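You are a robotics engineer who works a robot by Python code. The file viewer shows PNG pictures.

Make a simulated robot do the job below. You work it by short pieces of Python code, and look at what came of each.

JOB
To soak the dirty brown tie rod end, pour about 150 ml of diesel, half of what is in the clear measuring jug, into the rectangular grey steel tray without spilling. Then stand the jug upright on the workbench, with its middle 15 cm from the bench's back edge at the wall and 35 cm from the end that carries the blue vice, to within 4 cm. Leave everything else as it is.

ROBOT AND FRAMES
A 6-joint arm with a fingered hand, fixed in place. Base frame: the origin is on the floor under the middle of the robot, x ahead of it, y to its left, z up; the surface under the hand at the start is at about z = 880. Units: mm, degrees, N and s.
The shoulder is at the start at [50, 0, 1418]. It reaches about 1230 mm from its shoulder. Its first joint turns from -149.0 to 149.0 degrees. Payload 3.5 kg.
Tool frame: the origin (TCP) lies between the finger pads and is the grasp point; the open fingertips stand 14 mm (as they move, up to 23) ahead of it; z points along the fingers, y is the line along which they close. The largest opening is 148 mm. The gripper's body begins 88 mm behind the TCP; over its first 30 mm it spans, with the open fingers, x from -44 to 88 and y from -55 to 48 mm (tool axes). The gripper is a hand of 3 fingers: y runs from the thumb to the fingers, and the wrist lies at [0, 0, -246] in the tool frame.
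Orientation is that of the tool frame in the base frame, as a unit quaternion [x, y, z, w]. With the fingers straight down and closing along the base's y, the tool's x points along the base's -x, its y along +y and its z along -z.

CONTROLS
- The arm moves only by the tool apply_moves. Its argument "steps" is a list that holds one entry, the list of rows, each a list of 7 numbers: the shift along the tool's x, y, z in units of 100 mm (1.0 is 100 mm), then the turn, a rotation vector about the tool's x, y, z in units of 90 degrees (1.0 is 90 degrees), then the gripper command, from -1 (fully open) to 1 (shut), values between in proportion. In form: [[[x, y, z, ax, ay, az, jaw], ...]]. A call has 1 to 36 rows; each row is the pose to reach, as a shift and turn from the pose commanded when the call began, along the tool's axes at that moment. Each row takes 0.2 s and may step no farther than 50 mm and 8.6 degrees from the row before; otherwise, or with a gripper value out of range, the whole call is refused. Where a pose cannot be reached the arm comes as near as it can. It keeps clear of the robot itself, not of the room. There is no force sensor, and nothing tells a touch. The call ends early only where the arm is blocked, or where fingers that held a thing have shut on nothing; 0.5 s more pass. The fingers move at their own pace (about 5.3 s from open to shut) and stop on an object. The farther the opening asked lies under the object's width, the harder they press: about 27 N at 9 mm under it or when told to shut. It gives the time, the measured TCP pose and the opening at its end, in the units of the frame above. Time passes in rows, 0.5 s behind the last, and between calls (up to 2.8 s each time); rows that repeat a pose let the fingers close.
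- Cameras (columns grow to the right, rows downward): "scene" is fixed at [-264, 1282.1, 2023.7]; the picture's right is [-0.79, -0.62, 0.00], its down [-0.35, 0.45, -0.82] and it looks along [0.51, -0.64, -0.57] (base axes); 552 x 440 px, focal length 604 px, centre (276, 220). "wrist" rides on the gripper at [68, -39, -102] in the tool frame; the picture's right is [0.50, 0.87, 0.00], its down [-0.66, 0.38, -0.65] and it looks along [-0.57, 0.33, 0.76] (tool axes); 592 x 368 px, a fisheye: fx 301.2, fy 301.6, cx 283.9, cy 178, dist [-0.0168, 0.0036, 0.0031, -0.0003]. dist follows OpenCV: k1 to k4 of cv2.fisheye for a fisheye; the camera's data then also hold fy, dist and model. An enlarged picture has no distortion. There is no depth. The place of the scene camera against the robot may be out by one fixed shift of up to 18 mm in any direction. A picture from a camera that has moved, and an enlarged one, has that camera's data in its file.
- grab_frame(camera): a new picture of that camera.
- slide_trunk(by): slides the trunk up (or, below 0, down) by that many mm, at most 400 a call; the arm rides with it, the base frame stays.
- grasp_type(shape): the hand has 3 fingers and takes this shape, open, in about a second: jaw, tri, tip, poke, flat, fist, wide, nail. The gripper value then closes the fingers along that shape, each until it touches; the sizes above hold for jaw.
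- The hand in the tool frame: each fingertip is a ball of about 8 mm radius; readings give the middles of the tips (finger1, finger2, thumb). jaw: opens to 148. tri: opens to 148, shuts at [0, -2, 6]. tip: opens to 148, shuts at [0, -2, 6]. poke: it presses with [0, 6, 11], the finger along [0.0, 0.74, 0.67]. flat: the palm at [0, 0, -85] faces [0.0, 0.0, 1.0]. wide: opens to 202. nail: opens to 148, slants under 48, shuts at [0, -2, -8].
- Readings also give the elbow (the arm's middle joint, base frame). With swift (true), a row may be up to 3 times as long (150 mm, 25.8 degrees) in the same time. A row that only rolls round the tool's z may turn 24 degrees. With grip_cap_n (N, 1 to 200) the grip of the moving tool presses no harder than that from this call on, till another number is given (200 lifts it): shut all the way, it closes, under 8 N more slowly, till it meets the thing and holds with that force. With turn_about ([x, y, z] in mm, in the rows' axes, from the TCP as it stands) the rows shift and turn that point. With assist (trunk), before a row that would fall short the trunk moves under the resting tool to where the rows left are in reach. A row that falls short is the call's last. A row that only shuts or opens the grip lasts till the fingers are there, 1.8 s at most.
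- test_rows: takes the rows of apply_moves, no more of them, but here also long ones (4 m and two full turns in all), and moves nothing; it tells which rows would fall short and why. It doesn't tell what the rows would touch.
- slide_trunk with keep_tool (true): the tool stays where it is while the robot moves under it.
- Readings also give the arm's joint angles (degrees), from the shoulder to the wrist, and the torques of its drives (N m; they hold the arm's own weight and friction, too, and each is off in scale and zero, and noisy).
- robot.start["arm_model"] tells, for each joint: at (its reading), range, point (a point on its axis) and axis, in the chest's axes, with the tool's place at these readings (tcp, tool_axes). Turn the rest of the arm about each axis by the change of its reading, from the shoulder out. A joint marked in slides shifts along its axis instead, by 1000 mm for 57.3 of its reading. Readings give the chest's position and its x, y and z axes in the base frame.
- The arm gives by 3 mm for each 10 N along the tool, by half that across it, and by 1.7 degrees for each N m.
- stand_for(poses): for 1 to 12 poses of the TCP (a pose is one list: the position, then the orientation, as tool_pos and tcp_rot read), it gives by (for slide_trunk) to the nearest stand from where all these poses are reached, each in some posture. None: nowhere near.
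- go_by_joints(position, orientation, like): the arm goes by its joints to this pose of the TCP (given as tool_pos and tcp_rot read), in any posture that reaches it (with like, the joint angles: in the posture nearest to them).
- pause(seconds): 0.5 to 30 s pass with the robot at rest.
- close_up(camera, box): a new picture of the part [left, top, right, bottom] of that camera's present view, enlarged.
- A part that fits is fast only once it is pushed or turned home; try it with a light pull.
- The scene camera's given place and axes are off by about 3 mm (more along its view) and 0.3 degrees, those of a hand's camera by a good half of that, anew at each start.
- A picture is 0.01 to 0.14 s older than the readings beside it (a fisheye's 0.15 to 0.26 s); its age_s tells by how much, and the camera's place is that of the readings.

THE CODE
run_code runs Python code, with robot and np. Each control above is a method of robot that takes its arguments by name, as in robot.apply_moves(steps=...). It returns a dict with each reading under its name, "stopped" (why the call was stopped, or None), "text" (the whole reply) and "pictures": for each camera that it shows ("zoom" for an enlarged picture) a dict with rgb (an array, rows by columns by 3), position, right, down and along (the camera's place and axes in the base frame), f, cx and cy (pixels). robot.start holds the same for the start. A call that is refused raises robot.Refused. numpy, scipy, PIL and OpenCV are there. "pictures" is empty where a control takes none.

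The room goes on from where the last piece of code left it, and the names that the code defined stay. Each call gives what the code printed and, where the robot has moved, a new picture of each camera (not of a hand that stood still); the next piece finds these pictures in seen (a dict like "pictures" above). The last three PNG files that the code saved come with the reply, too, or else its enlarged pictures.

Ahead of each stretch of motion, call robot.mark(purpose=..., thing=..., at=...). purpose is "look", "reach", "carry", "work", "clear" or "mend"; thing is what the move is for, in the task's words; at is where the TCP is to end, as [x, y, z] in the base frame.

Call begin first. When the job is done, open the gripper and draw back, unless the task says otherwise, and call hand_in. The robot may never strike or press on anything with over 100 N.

Request:
begin()

```text
The code runs in /workdir/runs/start0.
time: 0.0
tool_pos: [327.0, 520.0, 1170.9]
tcp_rot: [0.0, 1.0, -0.001, 0.001]
opening: 148.2
shape: jaw
fingertips: [[70.2, 41.7, 5.8], [-71.2, 41.2, 6.2], [0.1, -82.1, 6.0]]
joint angles: [-61.9, 0.0, 4.5, 4.0, 0.0, -90.0, -28.1]
joint torques: [0.09, -0.04, 0.14, -0.11, 0.0, -0.04, 0.01]
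elbow: [279.9, 430.4, 1417.5]
trunk travel left (down, up): [-933.0, 37.0]
chest position: [0.5, 0.9, 1417.5]
chest axes: [[1.0, -0.0002, 0.0], [0.0002, 1.0, -0.0001], [0.0, 0.0001, 1.0]]
at 0 s; pictures: scene, wrist
```

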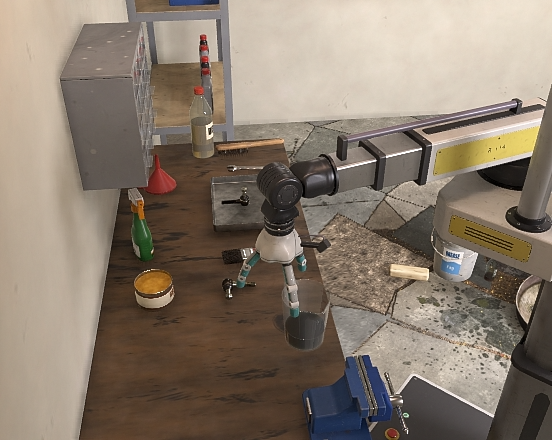

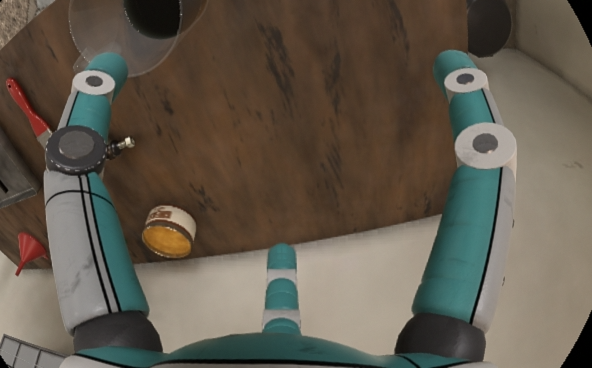

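```python
from PIL import Image
import cv2, json
s=robot.start
for k,v in s.items():
    if k not in('pictures','text'): print(k,v)
for c,p in s['pictures'].items():
    print(c,{k:v for k,v in p.items() if k!='rgb'})
z1=robot.close_up(camera='scene',box=[250,250,370,370])
z2=robot.close_up(camera='scene',box=[180,130,320,250])
print({k:v for k,v in z1['pictures']['zoom'].items() if k!='rgb'}, z1['pictures']['zoom']['rgb'].shape)
```

```text
stopped None
time 0.0
tool_pos [327.0, 520.0, 1170.9]
tcp_rot [0.0, 1.0, -0.001, 0.001]
opening 148.2
shape jaw
fingertips [[70.2, 41.7, 5.8], [-71.2, 41.2, 6.2], [0.1, -82.1, 6.0]]
joint angles [-61.9, 0.0, 4.5, 4.0, 0.0, -90.0, -28.1]
joint torques [0.09, -0.04, 0.14, -0.11, 0.0, -0.04, 0.01]
elbow [279.9, 430.4, 1417.5]
trunk travel left (down, up) [-933.0, 37.0]
chest position [0.5, 0.9, 1417.5]
chest axes [[1.0, -0.0002, 0.0], [0.0002, 1.0, -0.0001], [0.0, 0.0001, 1.0]]
arm_model {'at': [-61.93, 0.0, 4.5, 4.02, -0.01, -90.0, -28.06], 'range': [[-147.0, 147.0], [0.0, 0.0], [0.0, 16.0], [0.0, 16.0], [-164.0, 164.0], [-115.0, 115.0], [-172.0, 172.0]], 'point': [[50.0, -0.2, -109.9], [50.0, -0.2, 0.1], [237.5, 351.4, 0.1], [279.9, 430.9, 0.1], [279.9, 430.9, 0.1], [327.0, 519.2, 0.1], [327.0, 519.2, -64.9]], 'axis': [[0.0, 0.0001, -1.0], [0.0, 0.0, 0.0], [0.4705, 0.8824, 0.0001], [0.4705, 0.8824, 0.0001], [0.4705, 0.8824, 0.0001], [0.8824, -0.4705, 0.0], [0.0001, 0.0001, -1.0]], 'slides': [False, False, True, True, False, False, False], 'tcp': [327.0, 519.2, -245.5], 'tool_axes': [[-1.0, 0.0002, -0.0001], [0.0002, 1.0, 0.0001], [0.0001, 0.0001, -1.0]]}
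scene {'position': array([-264. , 1282.1, 2023.7]), 'right': array([-0.7857, -0.6186,  0.    ]), 'down': array([-0.3539,  0.4495, -0.8202]), 'along': array([ 0.5074, -0.6444, -0.5721]), 'f': 604.4, 'cx': 276.0, 'cy': 220.0, 'age_s': 0.042}
wrist {'position': array([ 257.5,  481. , 1275.8]), 'right': array([-4.992e-01,  8.664e-01,  1.000e-04]), 'down': array([0.6559, 0.3779, 0.6535]), 'along': array([ 0.5662,  0.3263, -0.757 ]), 'f': 301.2, 'cx': 283.9, 'cy': 178.0, 'fy': 301.6, 'dist': array([-0.0168,  0.0036,  0.0031, -0.0003]), 'model': 'fisheye', 'age_s': 0.175}
{'position': array([-264. , 1282.1, 2023.7]), 'right': array([-0.7857, -0.6186,  0.    ]), 'down': array([-0.3539,  0.4495, -0.8202]), 'along': array([ 0.5074, -0.6444, -0.5721]), 'f': 2216.3, 'cx': 151.3, 'cy': -110.0, 'age_s': 0.042} (440, 552, 3)
at 0 s; pictures: 002_zoom.png, 003_zoom.png
```

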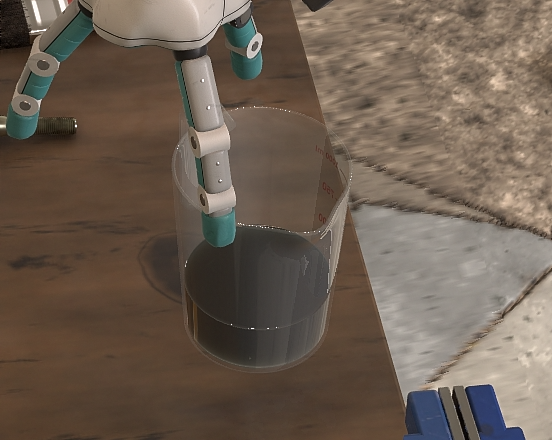

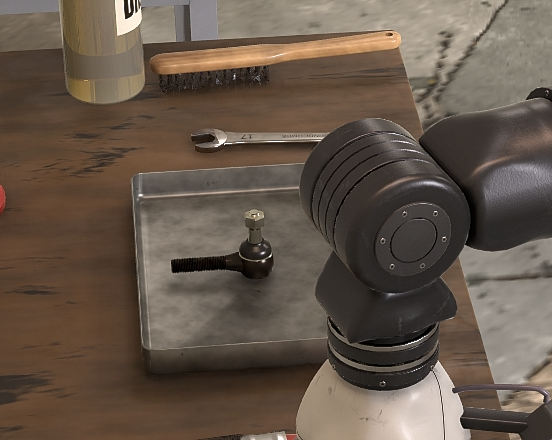

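```python
from scipy.spatial.transform import Rotation as R
def ray(p,u,v):
    if p.get('model')=='fisheye':
        K=np.array([[p['f'],0,p['cx']],[0,p['fy'],p['cy']],[0,0,1]])
        x,y=cv2.fisheye.undistortPoints(np.array([[[u,v]]],float),K,np.array(p['dist']))[0,0]
    else:
        x=(u-p['cx'])/p['f'];y=(v-p['cy'])/p.get('fy',p['f'])
    d=np.array(p['along'])+x*np.array(p['right'])+y*np.array(p['down'])
    return d/np.linalg.norm(d)
def onz(p,u,v,z):
    d=ray(p,u,v);o=np.array(p['position']);return o+d*(z-o[2])/d[2]
def proj(p,P):
    P=np.atleast_2d(np.array(P,float))-np.array(p['position'])
    c=np.stack([P@p['right'],P@p['down'],P@p['along']],1)
    if p.get('model')=='fisheye':
        r=np.hypot(c[:,0],c[:,1]);th=np.arctan2(r,c[:,2]);k=p['dist']
        td=th*(1+k[0]*th**2+k[1]*th**4+k[2]*th**6+k[3]*th**8)
        return np.stack([p['cx']+p['f']*td*c[:,0]/r,p['cy']+p['fy']*td*c[:,1]/r],1)
    return np.stack([p['cx']+p['f']*c[:,0]/c[:,2],p['cy']+p.get('fy',p['f'])*c[:,1]/c[:,2]],1)
def tri(a,b):
    A=np.zeros((3,3));B=np.zeros(3)
    for p,u,v in (a,b):
        d=ray(p,u,v);M=np.eye(3)-np.outer(d,d);A+=M;B+=M@np.array(p['position'])
    X=np.linalg.solve(A,B)
    return X,[proj(p,X)[0]-[u,v] for p,u,v in (a,b)]
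def save(p,name,k=1):
    im=Image.fromarray(p['rgb'] if isinstance(p,dict) else p)
    if k!=1: im=im.resize((int(im.width*k),int(im.height*k)),Image.LANCZOS)
    im.save(name)
S0=s['pictures']['scene'];W0=s['pictures']['wrist']
zj=robot.close_up(camera='scene',box=[260,270,352,362])['pictures']['zoom']
zw=robot.close_up(camera='wrist',box=[50,0,230,110])['pictures']['zoom']
save(zj,'a.png',2);save(zw,'b.png',2);save(S0,'c.png',2.5)
print({k:v for k,v in zw.items() if k!='rgb'})
```

```text
{'position': array([ 257.5,  481. , 1275.8]), 'right': array([-4.992e-01,  8.664e-01,  1.000e-04]), 'down': array([0.6559, 0.3779, 0.6535]), 'along': array([ 0.5662,  0.3263, -0.757 ]), 'f': 582.2, 'cx': 699.2, 'cy': 629.2, 'age_s': 0.175}
at 0 s; pictures: a.png, b.png, c.png
```

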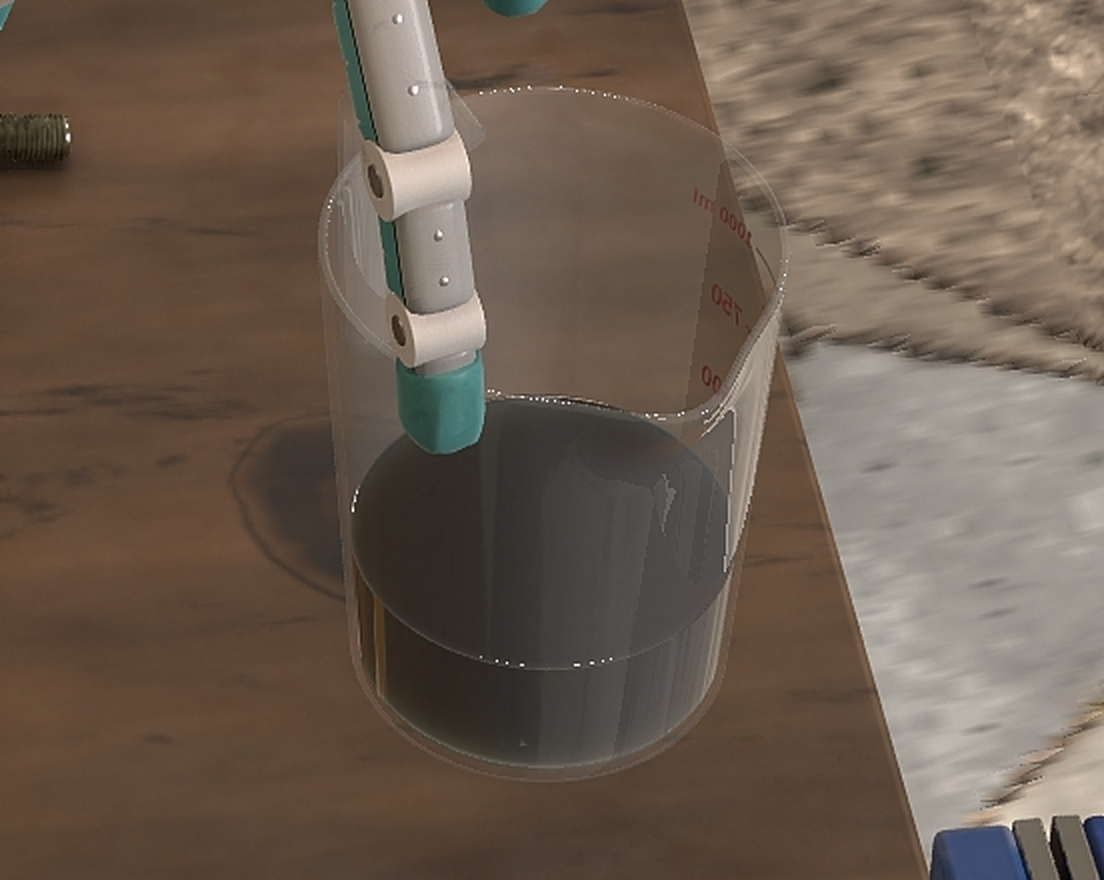

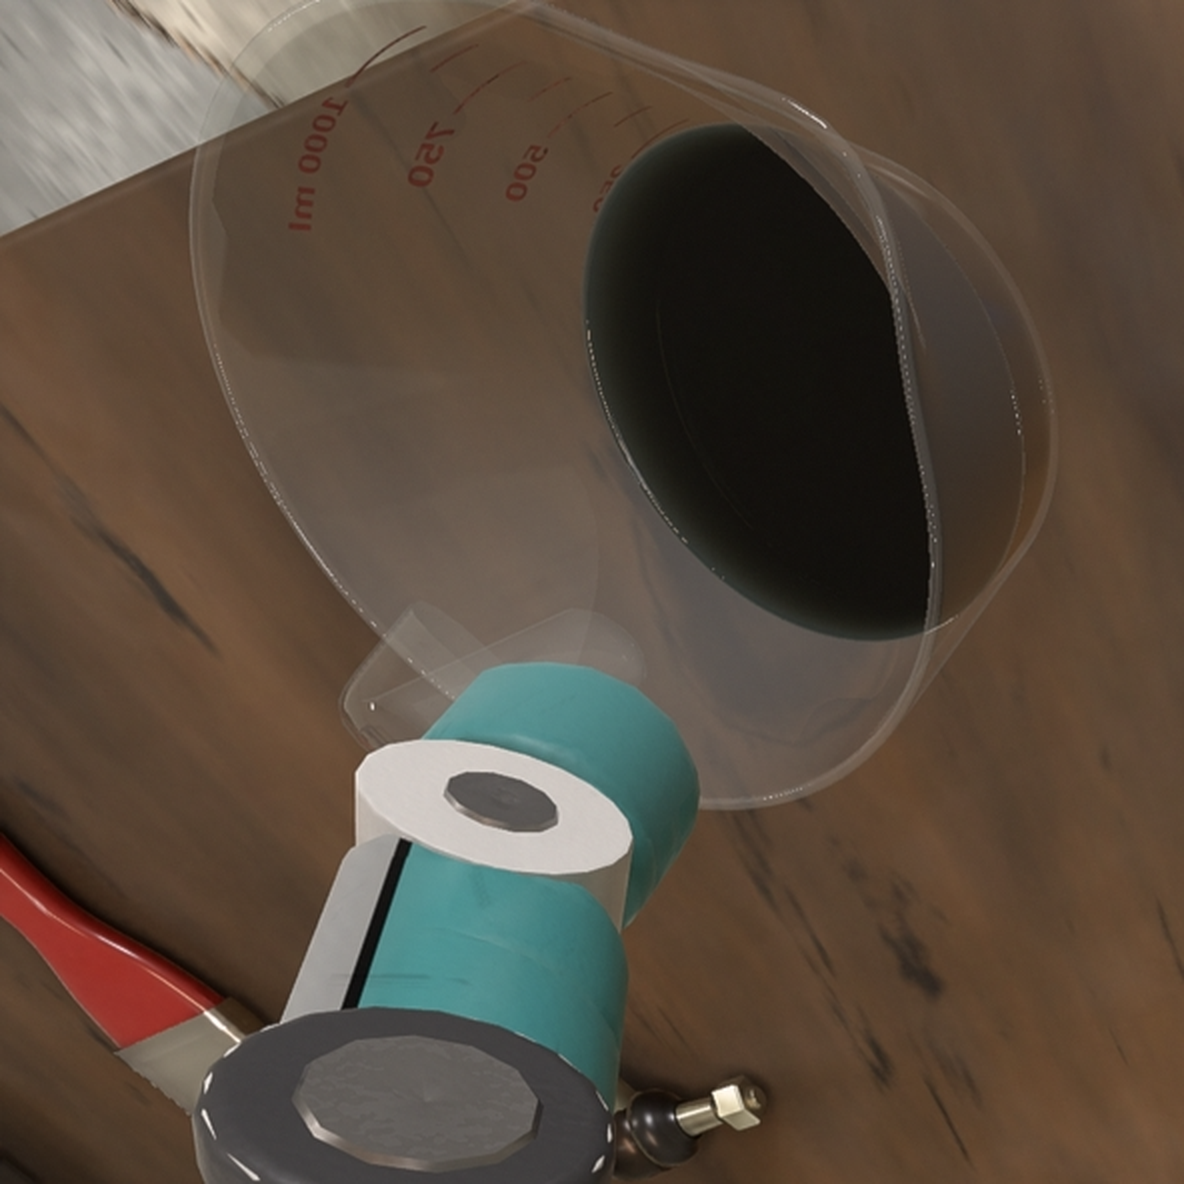

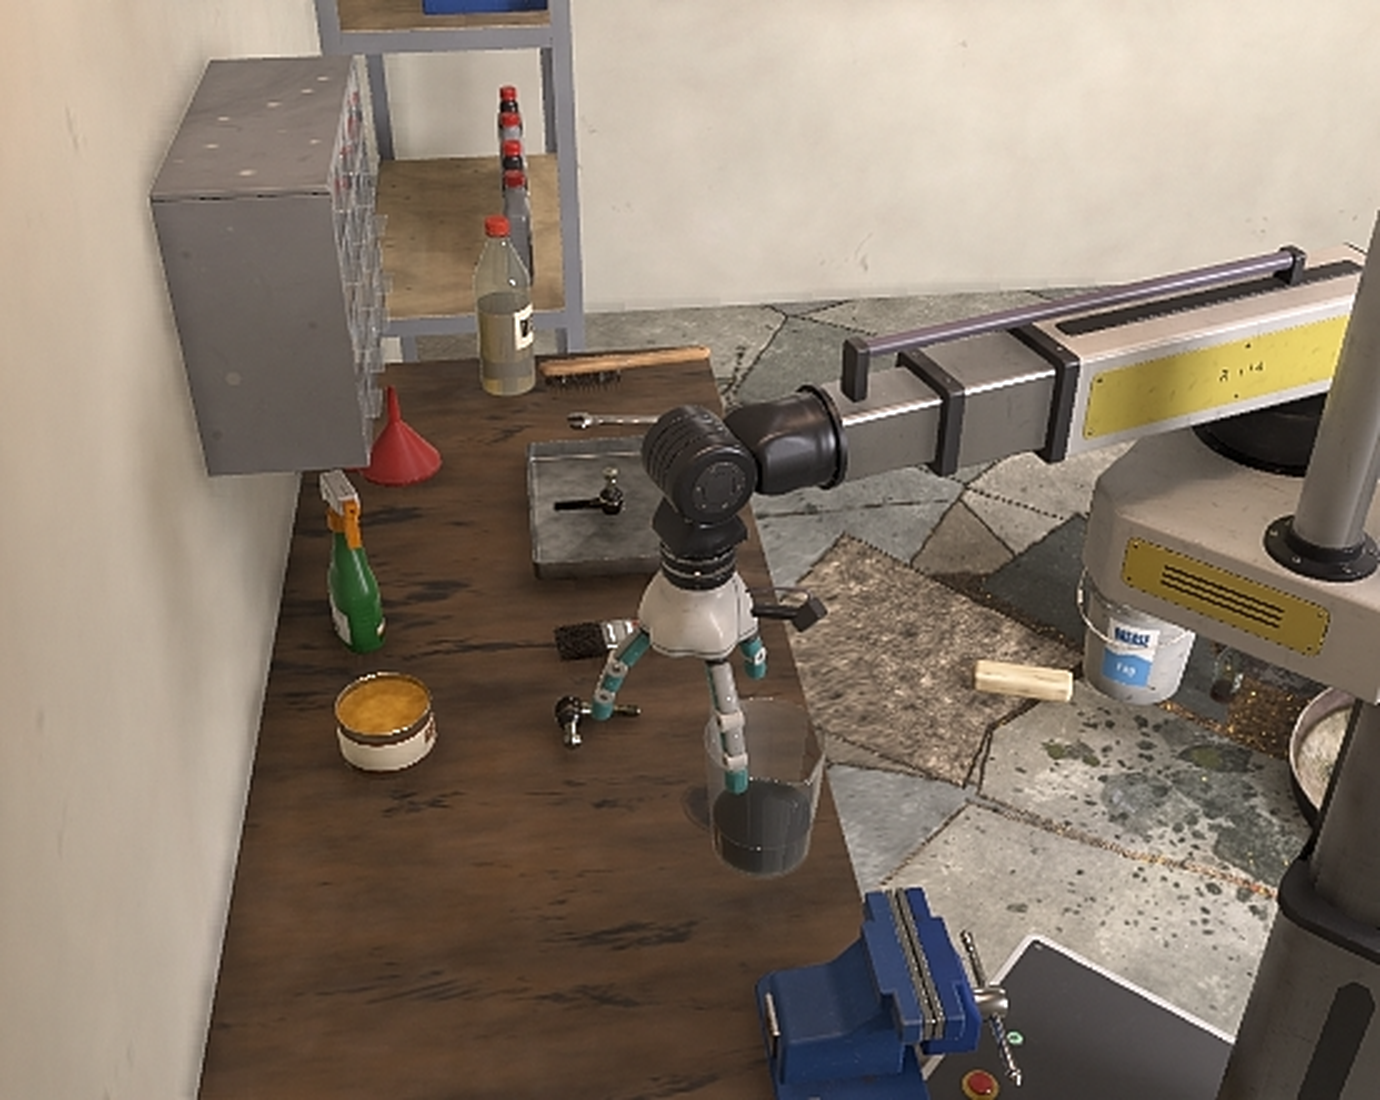

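```python
def ortho(p,z,x0=-300,x1=1400,y0=-400,y1=1400,k=0.6):
    xs=np.arange(x0,x1,1/k);ys=np.arange(y1,y0,-1/k)
    X,Y=np.meshgrid(xs,ys)
    P=np.stack([X.ravel(),Y.ravel(),np.full(X.size,z)],1)
    uv=proj(p,P).reshape(X.shape+(2,)).astype(np.float32)
    im=cv2.remap(p['rgb'],uv[...,0],uv[...,1],cv2.INTER_CUBIC)
    im=np.ascontiguousarray(im)
    for x in range(int(np.ceil(x0/100))*100,x1,100):
        c=int((x-x0)*k);cv2.line(im,(c,0),(c,im.shape[0]),(0,255,255) if x%500==0 else (90,140,140),1);cv2.putText(im,str(x),(c+2,12),0,0.4,(255,255,0),1)
    for y in range(int(np.ceil(y0/100))*100,y1,100):
        c=int((y1-y)*k);cv2.line(im,(0,c),(im.shape[1],c),(0,255,255) if y%500==0 else (90,140,140),1);cv2.putText(im,str(y),(2,c-2),0,0.4,(255,255,0),1)
    return im
save(ortho(S0,880),'a.png');save(ortho(W0,880),'b.png');save(W0,'c.png',2.5)
```

```text
at 0 s; pictures: a.png, b.png, c.png
```

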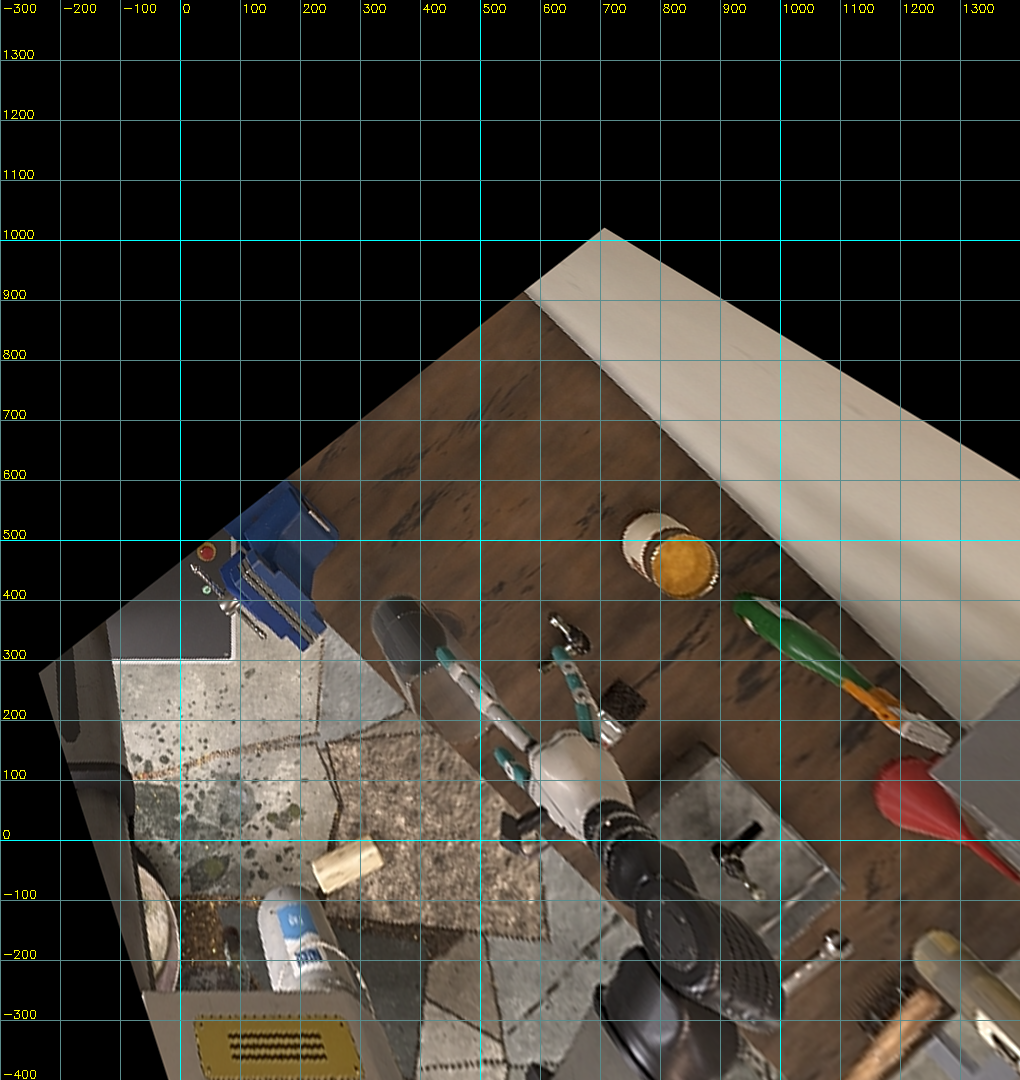

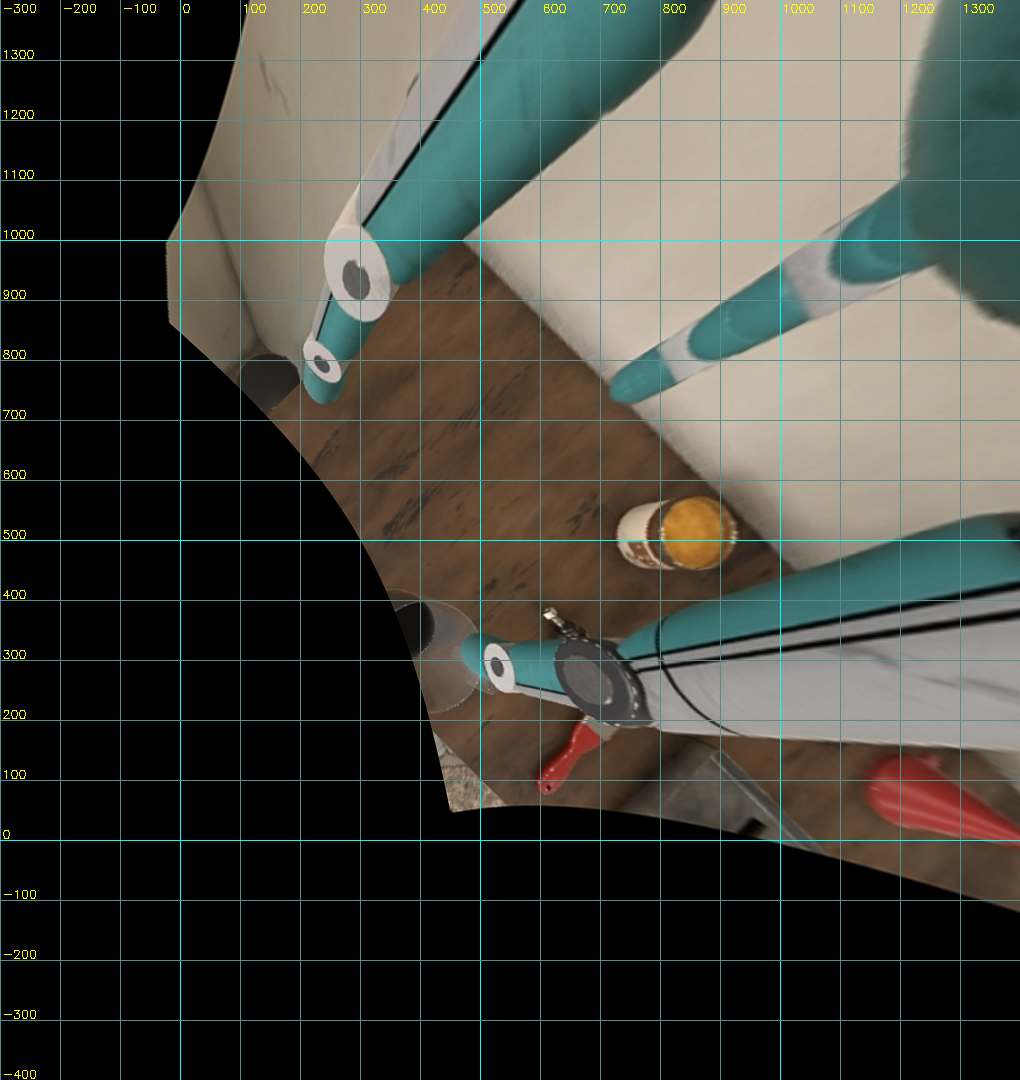

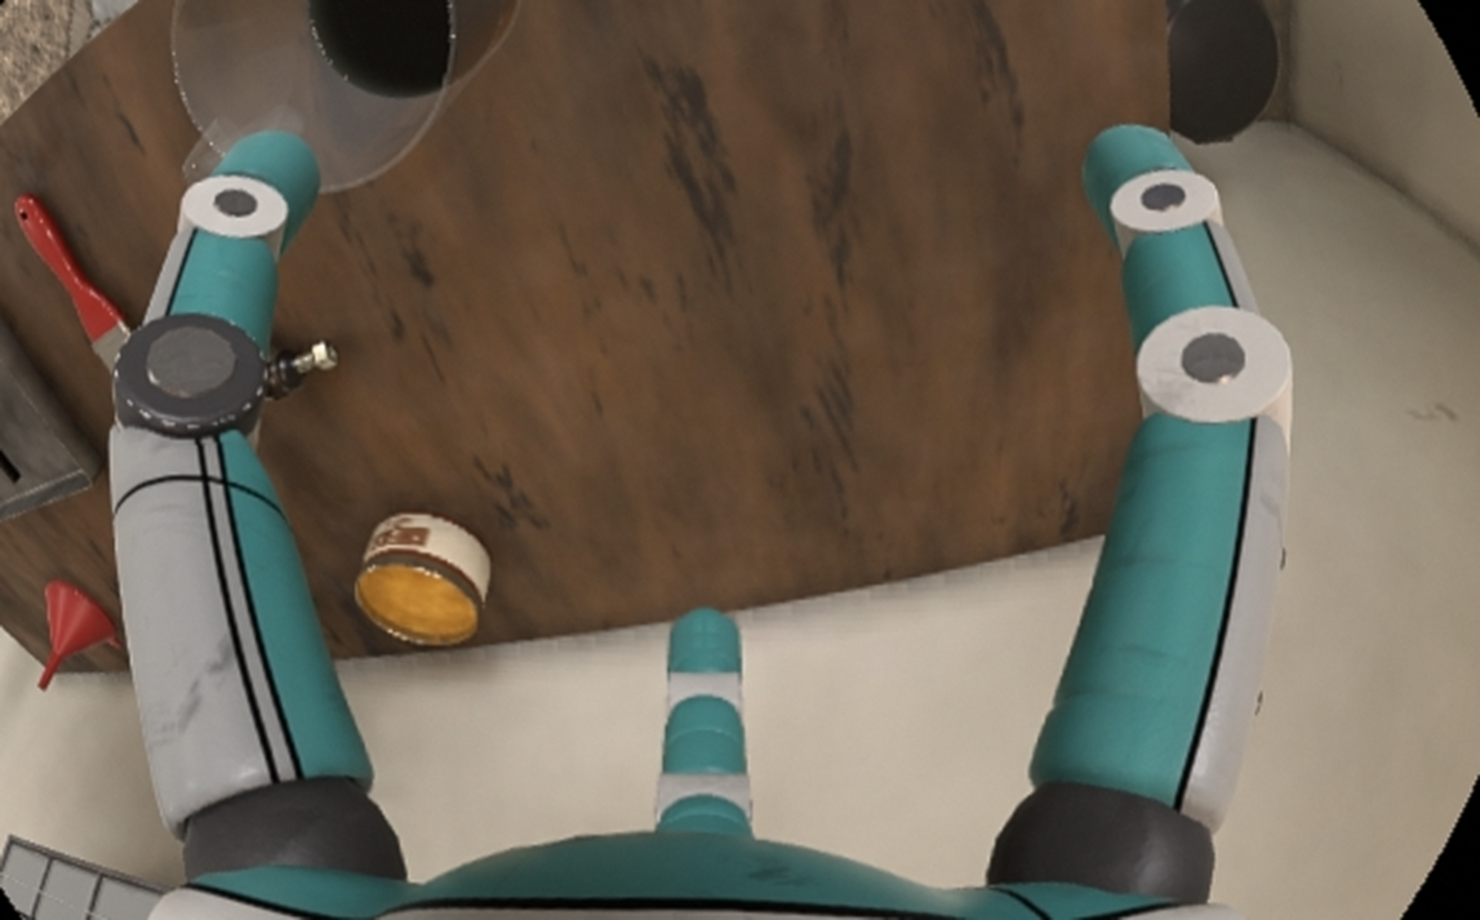

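```python
def pose(r): return np.array(r['tool_pos'],float),R.from_quat(r['tcp_rot'])
def overlay(p,sets,k=2,rad=1):
    im=np.array(Image.fromarray(p['rgb']).resize((int(p['rgb'].shape[1]*k),int(p['rgb'].shape[0]*k)),Image.LANCZOS))
    cols=[(255,0,0),(0,255,0),(0,160,255),(255,255,0),(255,0,255),(0,255,255)]
    for i,P in enumerate(sets):
        for u,v in proj(p,P):
            if abs(u)<5000 and abs(v)<5000: cv2.circle(im,(int(round(u*k)),int(round(v*k))),rad,cols[i%6],-1)
    return im
P0,R0=pose(s)
tips=P0+R0.apply(s['fingertips'])
zh=robot.close_up(camera='scene',box=[230,225,330,325])['pictures']['zoom']
save(overlay(zh,[tips,[P0+R0.apply([68,-39,-102])],[P0+R0.apply([0,0,-85])]],2,3),'a.png')
zt=robot.close_up(camera='scene',box=[200,160,292,252])['pictures']['zoom']
save(zt,'b.png',2)
zv=robot.close_up(camera='scene',box=[290,340,420,440])['pictures']['zoom']
save(overlay(W0,[tips],2.5,3),'c.png')
print(tips)
```

```text
[[ 256.81182378  561.68817622 1164.87622365]
 [ 398.21233998  561.18766002 1164.76002468]
 [ 326.91183598  437.88816402 1165.06402367]]
at 0 s; pictures: a.png, b.png, c.png
```

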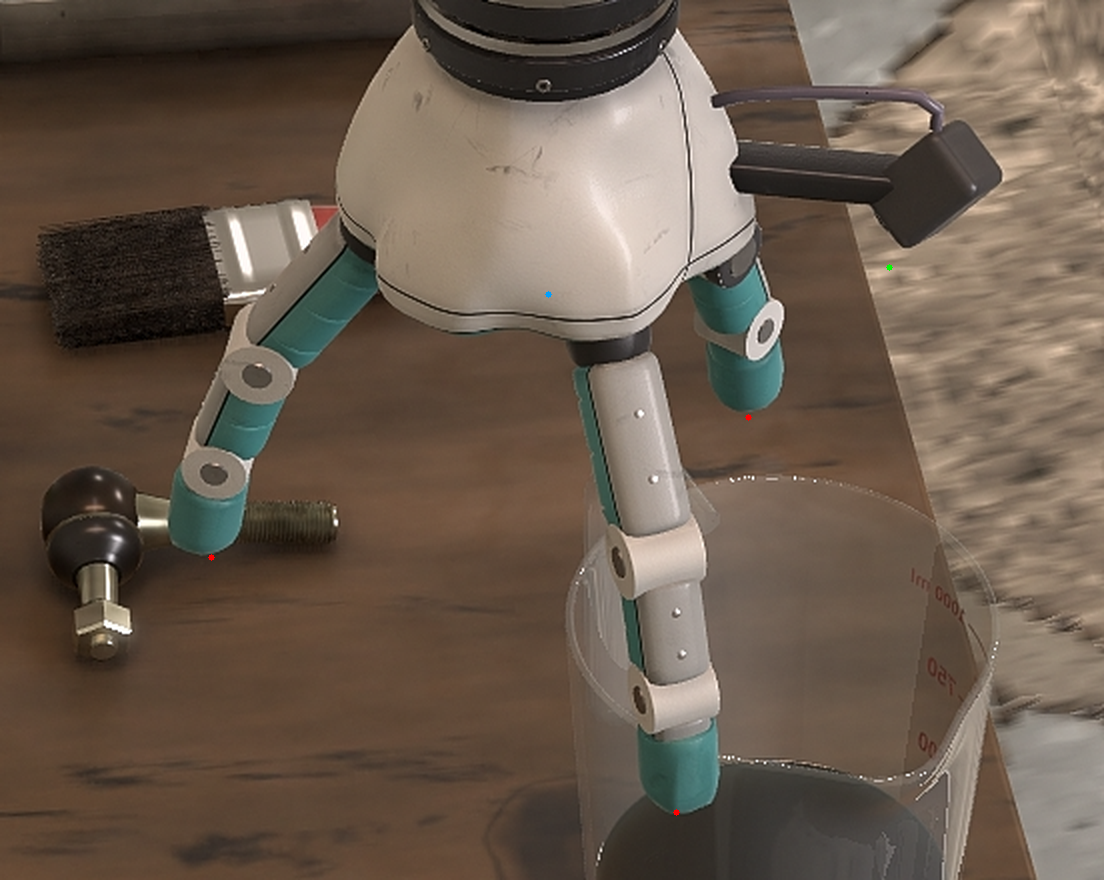

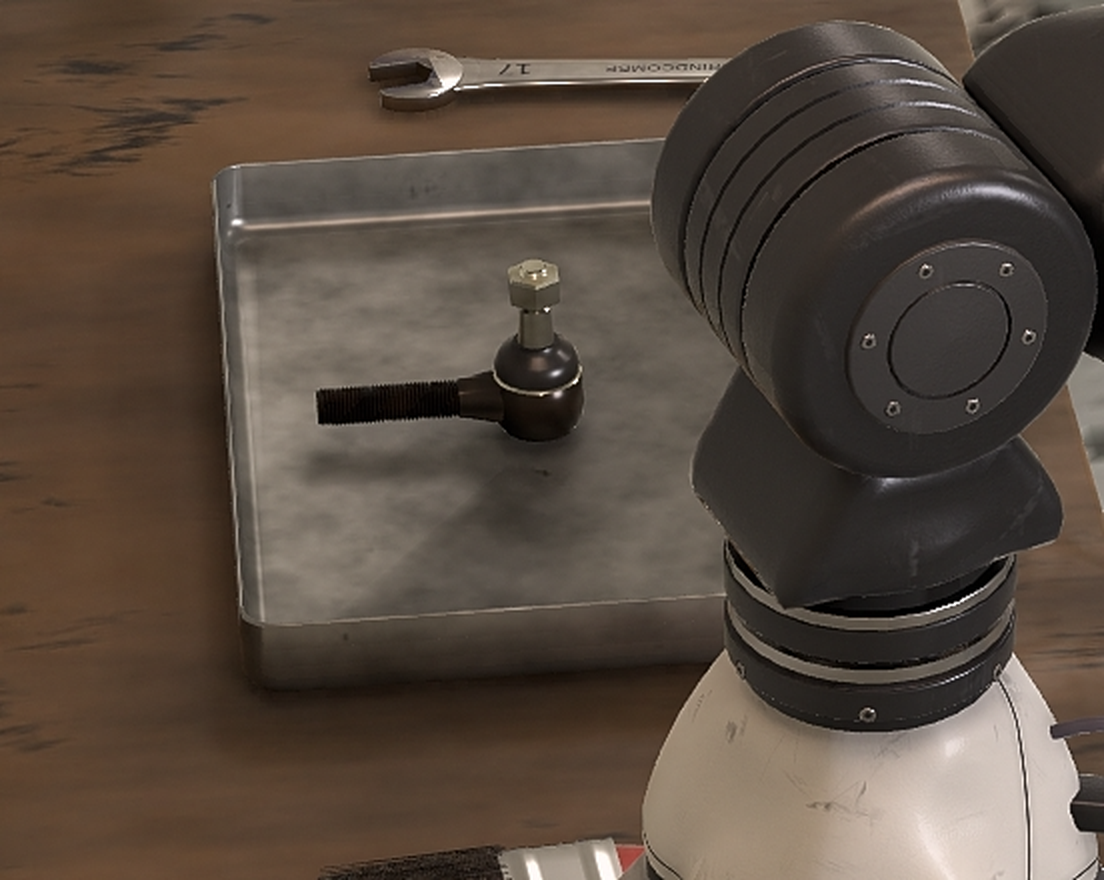

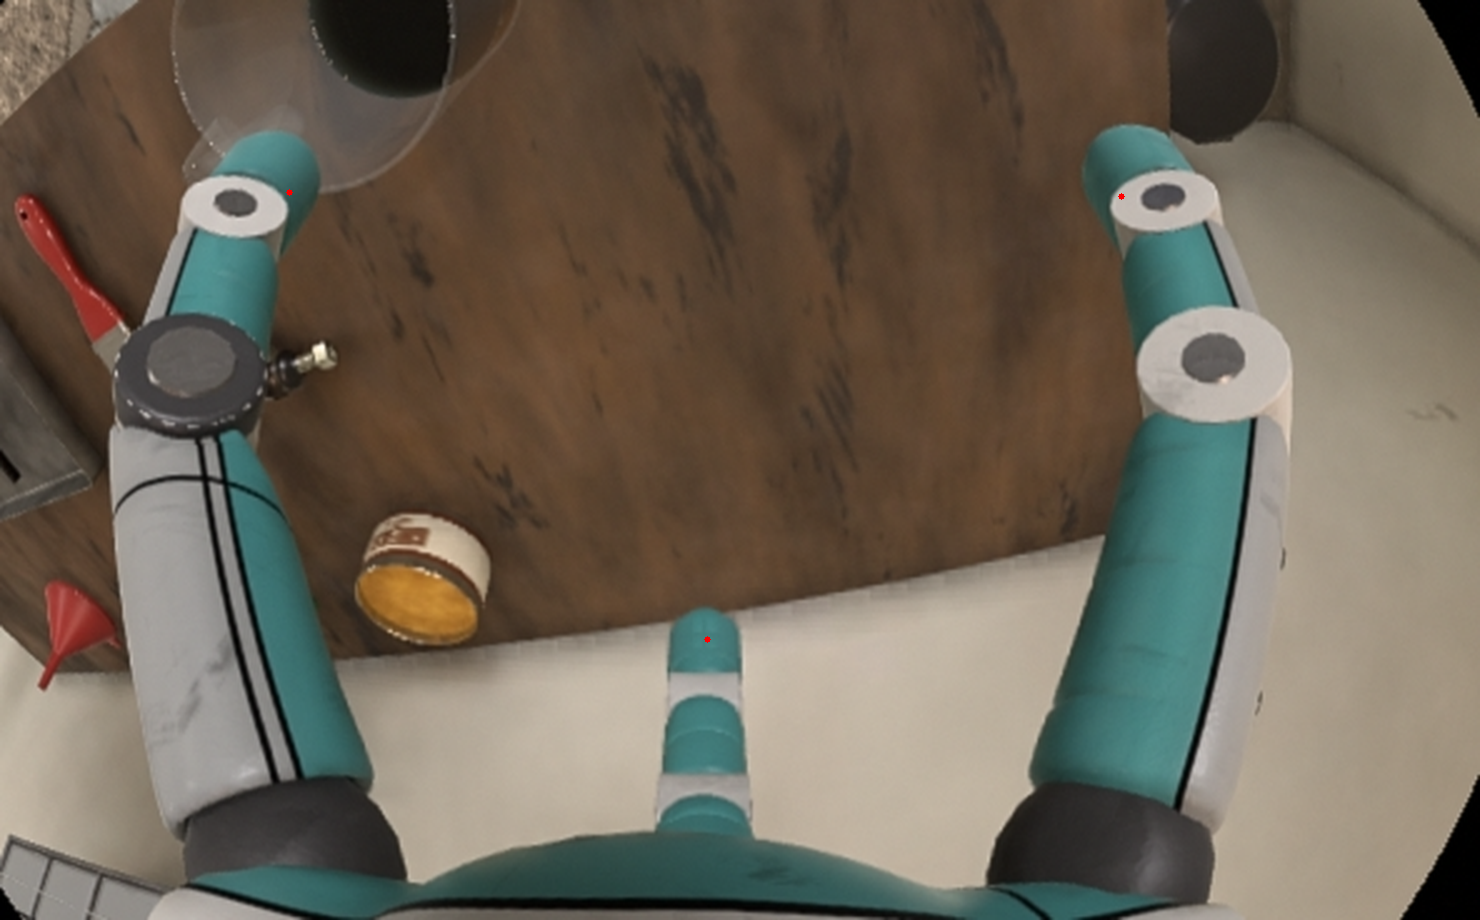

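```python
zs1=robot.close_up(camera='scene',box=[80,250,320,440])['pictures']['zoom']
zw1=robot.close_up(camera='wrist',box=[120,0,470,270])['pictures']['zoom']
print(zw1['rgb'].shape,zw1['f'])
def ortho_raw(p,z,x0,x1,y0,y1,k=1):
    xs=np.arange(x0,x1,1/k);ys=np.arange(y1,y0,-1/k)
    X,Y=np.meshgrid(xs,ys)
    P=np.stack([X.ravel(),Y.ravel(),np.full(X.size,z)],1)
    uv=(proj(p,P)-0.5).reshape(X.shape+(2,)).astype(np.float32)
    return cv2.remap(p['rgb'],uv[...,0],uv[...,1],cv2.INTER_CUBIC)
box=(200,950,250,1000)
A=ortho_raw(zs1,880,*box);B=ortho_raw(zw1,880,*box)
save(np.clip(np.hstack([A,B]).astype(float)*1.8,0,255).astype(np.uint8),'a.png')
def hp(I):
    g=cv2.cvtColor(I,cv2.COLOR_RGB2GRAY).astype(np.float32);return cv2.GaussianBlur(g,(0,0),1.5)-cv2.GaussianBlur(g,(0,0),10)
a,b=hp(A),hp(B)
M=[]
for (x,y) in [(380,550),(380,640),(290,650),(520,660),(520,400),(660,530),(550,800),(450,780),(600,700),(520,510),(650,630),(470,740)]:
    c=int(x-box[0]);r=int(box[3]-y);h=35;w=25
    T=b[r-h:r+h,c-h:c+h];S=a[r-h-w:r+h+w,c-h-w:c+h+w]
    m=cv2.matchTemplate(S,T,cv2.TM_CCOEFF_NORMED);_,mx,_,l=cv2.minMaxLoc(m)
    print((x,y),round(mx,2),l[0]-w,-(l[1]-w))
    if mx>0.55: M.append(((x,y),(x+l[0]-w,y-(l[1]-w))))
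```

```text
(592, 592, 3) 380.5
(380, 550) 0.97 9 -5
(380, 640) 0.97 9 -4
(290, 650) 0.49 25 16
(520, 660) 0.94 10 -4
(520, 400) 0.94 9 -5
(660, 530) 0.98 10 -5
(550, 800) 0.96 10 -4
(450, 780) 0.33 -25 -1
(600, 700) 0.9 10 -4
(520, 510) 0.97 9 -5
(650, 630) 0.88 10 -5
(470, 740) 0.97 10 -3
at 0 s; pictures: a.png
```

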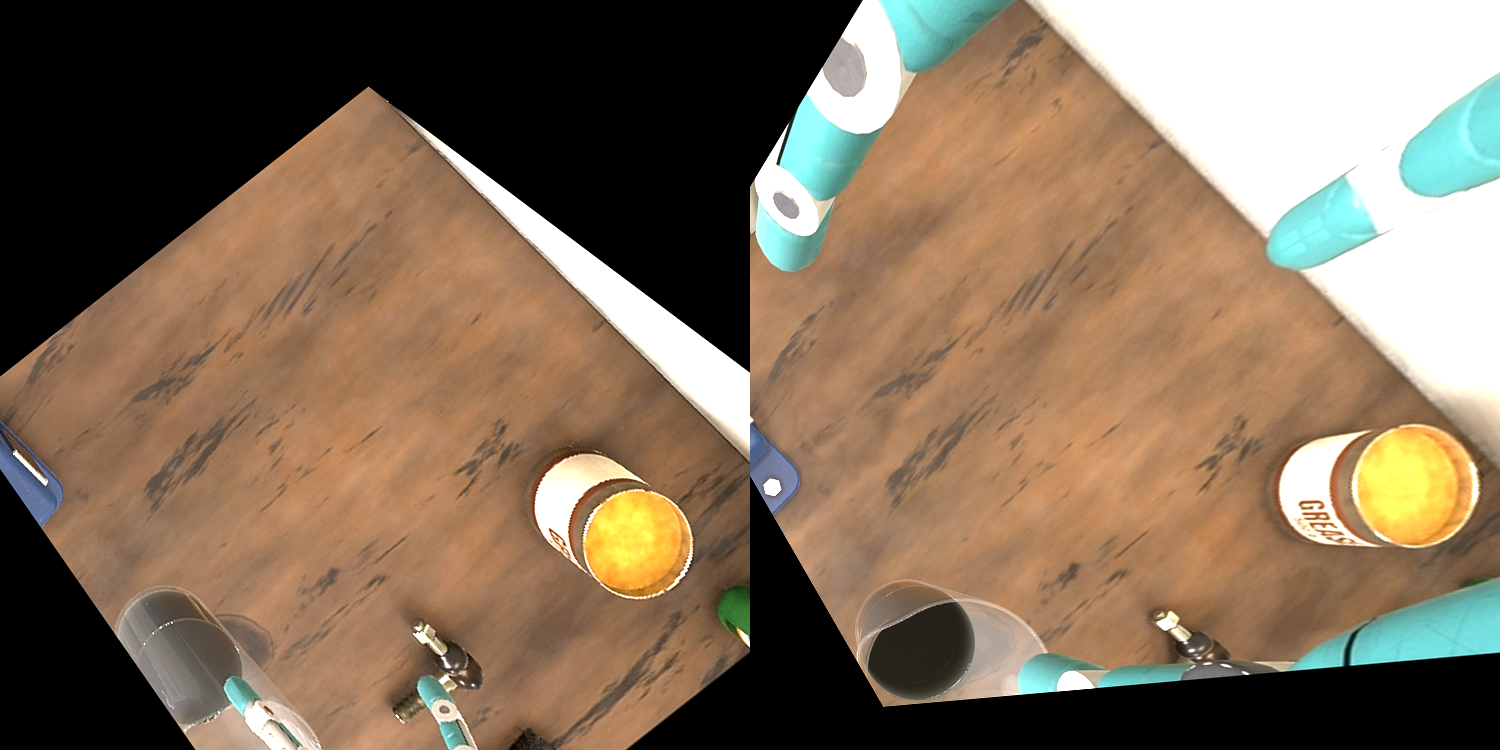

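```python
from scipy.optimize import least_squares
tip_px=np.array([[678,778],[205,520],[745,378]])/2
def shifted(p,d): 
    q=dict(p);q['position']=np.array(p['position'])+d;return q
def res(v):
    d=v[:3];z=v[3];r=[]
    r+=list(((proj(shifted(zh,d),tips)-tip_px)/2.0).ravel())
    for w_,s_ in M:
        uvw=proj(zw1,[*w_,880])[0];uvs=proj(zs1,[*s_,880])[0]
        r+=list((onz(zw1,*uvw,z)-onz(shifted(zs1,d),*uvs,z))[:2]/2.0)
    r+=list(d/10);r.append((z-880)/5)
    return r
f=least_squares(res,[0,0,0,880]);print(f.x,np.round(f.fun,1))
DS=f.x[:3];ZB=f.x[3]
def sc(p): return shifted(p,DS)
zjc=sc(zj)
# jug points (2x pixel coordinates)
rim_s=np.array([[319,245],[330,193],[360,150],[480,92],[540,86],[620,95],[700,125],[760,175],[787,235],[330,292],[360,335],[390,358]])/2
rim_w=np.array([[189,210],[200,120],[230,55],[197,310],[230,420],[290,530],[360,620],[730,810],[790,803],[860,768],[915,700]])/2
bot_s=np.array([[352,670],[380,722],[440,762],[540,782],[630,767],[690,730],[722,680]])/2
bot_w=np.array([[1056,430],[1045,345],[1010,262],[950,195],[1040,520]])/2
liq_s=np.array([[352,520],[365,480],[400,440],[540,400],[680,440],[728,530],[700,607],[610,660],[540,667],[480,658],[400,618],[362,570]])/2
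liq_w=np.array([[584,290],[597,210],[640,150],[720,123],[595,390],[640,495],[720,580],[800,625],[880,640],[960,615],[1010,545],[1024,460],[1005,350],[960,265]])/2
def circ_res(p,pts,c,z,r):
    return [np.linalg.norm(onz(p,u,v,z)[:2]-c)-r for u,v in pts]
for nm,a_,b_,z0 in(('rim',rim_s,rim_w,1020),('liq',liq_s,liq_w,920),('bot',bot_s,bot_w,882)):
    f=least_squares(lambda v:circ_res(zjc,a_,v[:2],v[2],v[3])+circ_res(zw,b_,v[:2],v[2],v[3]),[365,365,z0,50])
    print(nm,np.round(f.x,1),np.round(f.fun,1))
```

```text
[-1.83606673e+00  6.37591919e-01 -1.03181863e+01  8.77867139e+02] [-1.6 -1.   0.1  0.2 -0.2  0.7 -0.9 -0.3 -0.9 -0.2 -0.5 -0.1 -0.1 -1.2
  0.3 -0.4 -0.3  0.8 -0.   0.1 -0.1 -0.5  0.3  0.2 -0.8 -0.1 -0.2  0.1
 -1.  -0.4]
rim [ 360.5  366.6 1016.3   61.5] [-0.6 -0.6 -0.1  0.1 -0.1 -0.7 -1.2 -1.8 -2.4 -0.4 -0.1 -0.5  0.8  1.6
  2.2  0.7  0.7  0.3 -0.  -0.4  0.3  0.8  1.4]
liq [357.2 370.4 920.   51. ] [ 0.9  0.4 -0.2 -2.5 -1.5 -3.5 -3.  -1.3 -0.7 -0.1  0.6  0.8  0.9  2.
  2.4  1.9  0.9  1.3 -0.3 -1.3 -1.1 -0.2 -0.   0.5  1.6  1.6]
bot [357.5 371.4 879.   51.4] [ 0.6  1.5  0.8 -0.4 -0.8 -1.2 -1.4 -1.6  0.4  2.3  2.3 -2.7]
at 0 s; pictures: none, as the robot has not moved
```

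```python
def circ(c,z,r,n=90):
    t=np.linspace(0,2*np.pi,n,endpoint=False);return np.stack([c[0]+r*np.cos(t),c[1]+r*np.sin(t),np.full(n,z)],1)
for p,pts,z in ((zjc,rim_s,1016),(zw,rim_w,1016),(zjc,liq_s,920),(zw,liq_w,920),(zjc,bot_s,880),(zw,bot_w,880)):
    f=least_squares(lambda v:circ_res(p,pts,v[:2],z,v[2]),[365,365,50]);print(z,np.round(f.x,1),np.round(f.fun,1))
sets=[circ([360.5,366.6],1016.3,61.5),circ([357.2,370.4],920,51),circ([357.5,371.4],879,51.4)]
save(overlay(zjc,sets),'a.png');save(overlay(zw,sets),'b.png')
zw2=robot.close_up(camera='wrist',box=[20,0,280,60])['pictures']['zoom']
save(zw2,'c.png',2)
```

```text
1016 [361.8 366.4  60.4] [-0.5 -0.6 -0.1  0.3  0.4  0.1  0.1 -0.1 -0.4 -0.   0.5  0.3]
1016 [358.9 366.7  62.9] [-0.4 -0.   0.2 -0.2  0.2  0.2  0.2 -0.4  0.   0.1  0.2]
920 [358.5 371.8  49.8] [ 0.3 -0.  -0.2 -0.9  1.4 -0.4 -0.5  0.1  0.  -0.   0.1  0.1]
920 [355.9 369.6  51.8] [-0.6  0.1  0.2 -0.4 -0.   1.   0.  -0.6 -0.4  0.3 -0.  -0.1  0.4 -0.1]
880 [357.9 373.2  51. ] [-0.4  0.5  0.2 -0.3 -0.1  0.   0.1]
880 [353.6 369.9  50.5] [-0.5  0.   0.6 -0.4  0.3]
at 0 s; pictures: a.png, b.png, c.png
```

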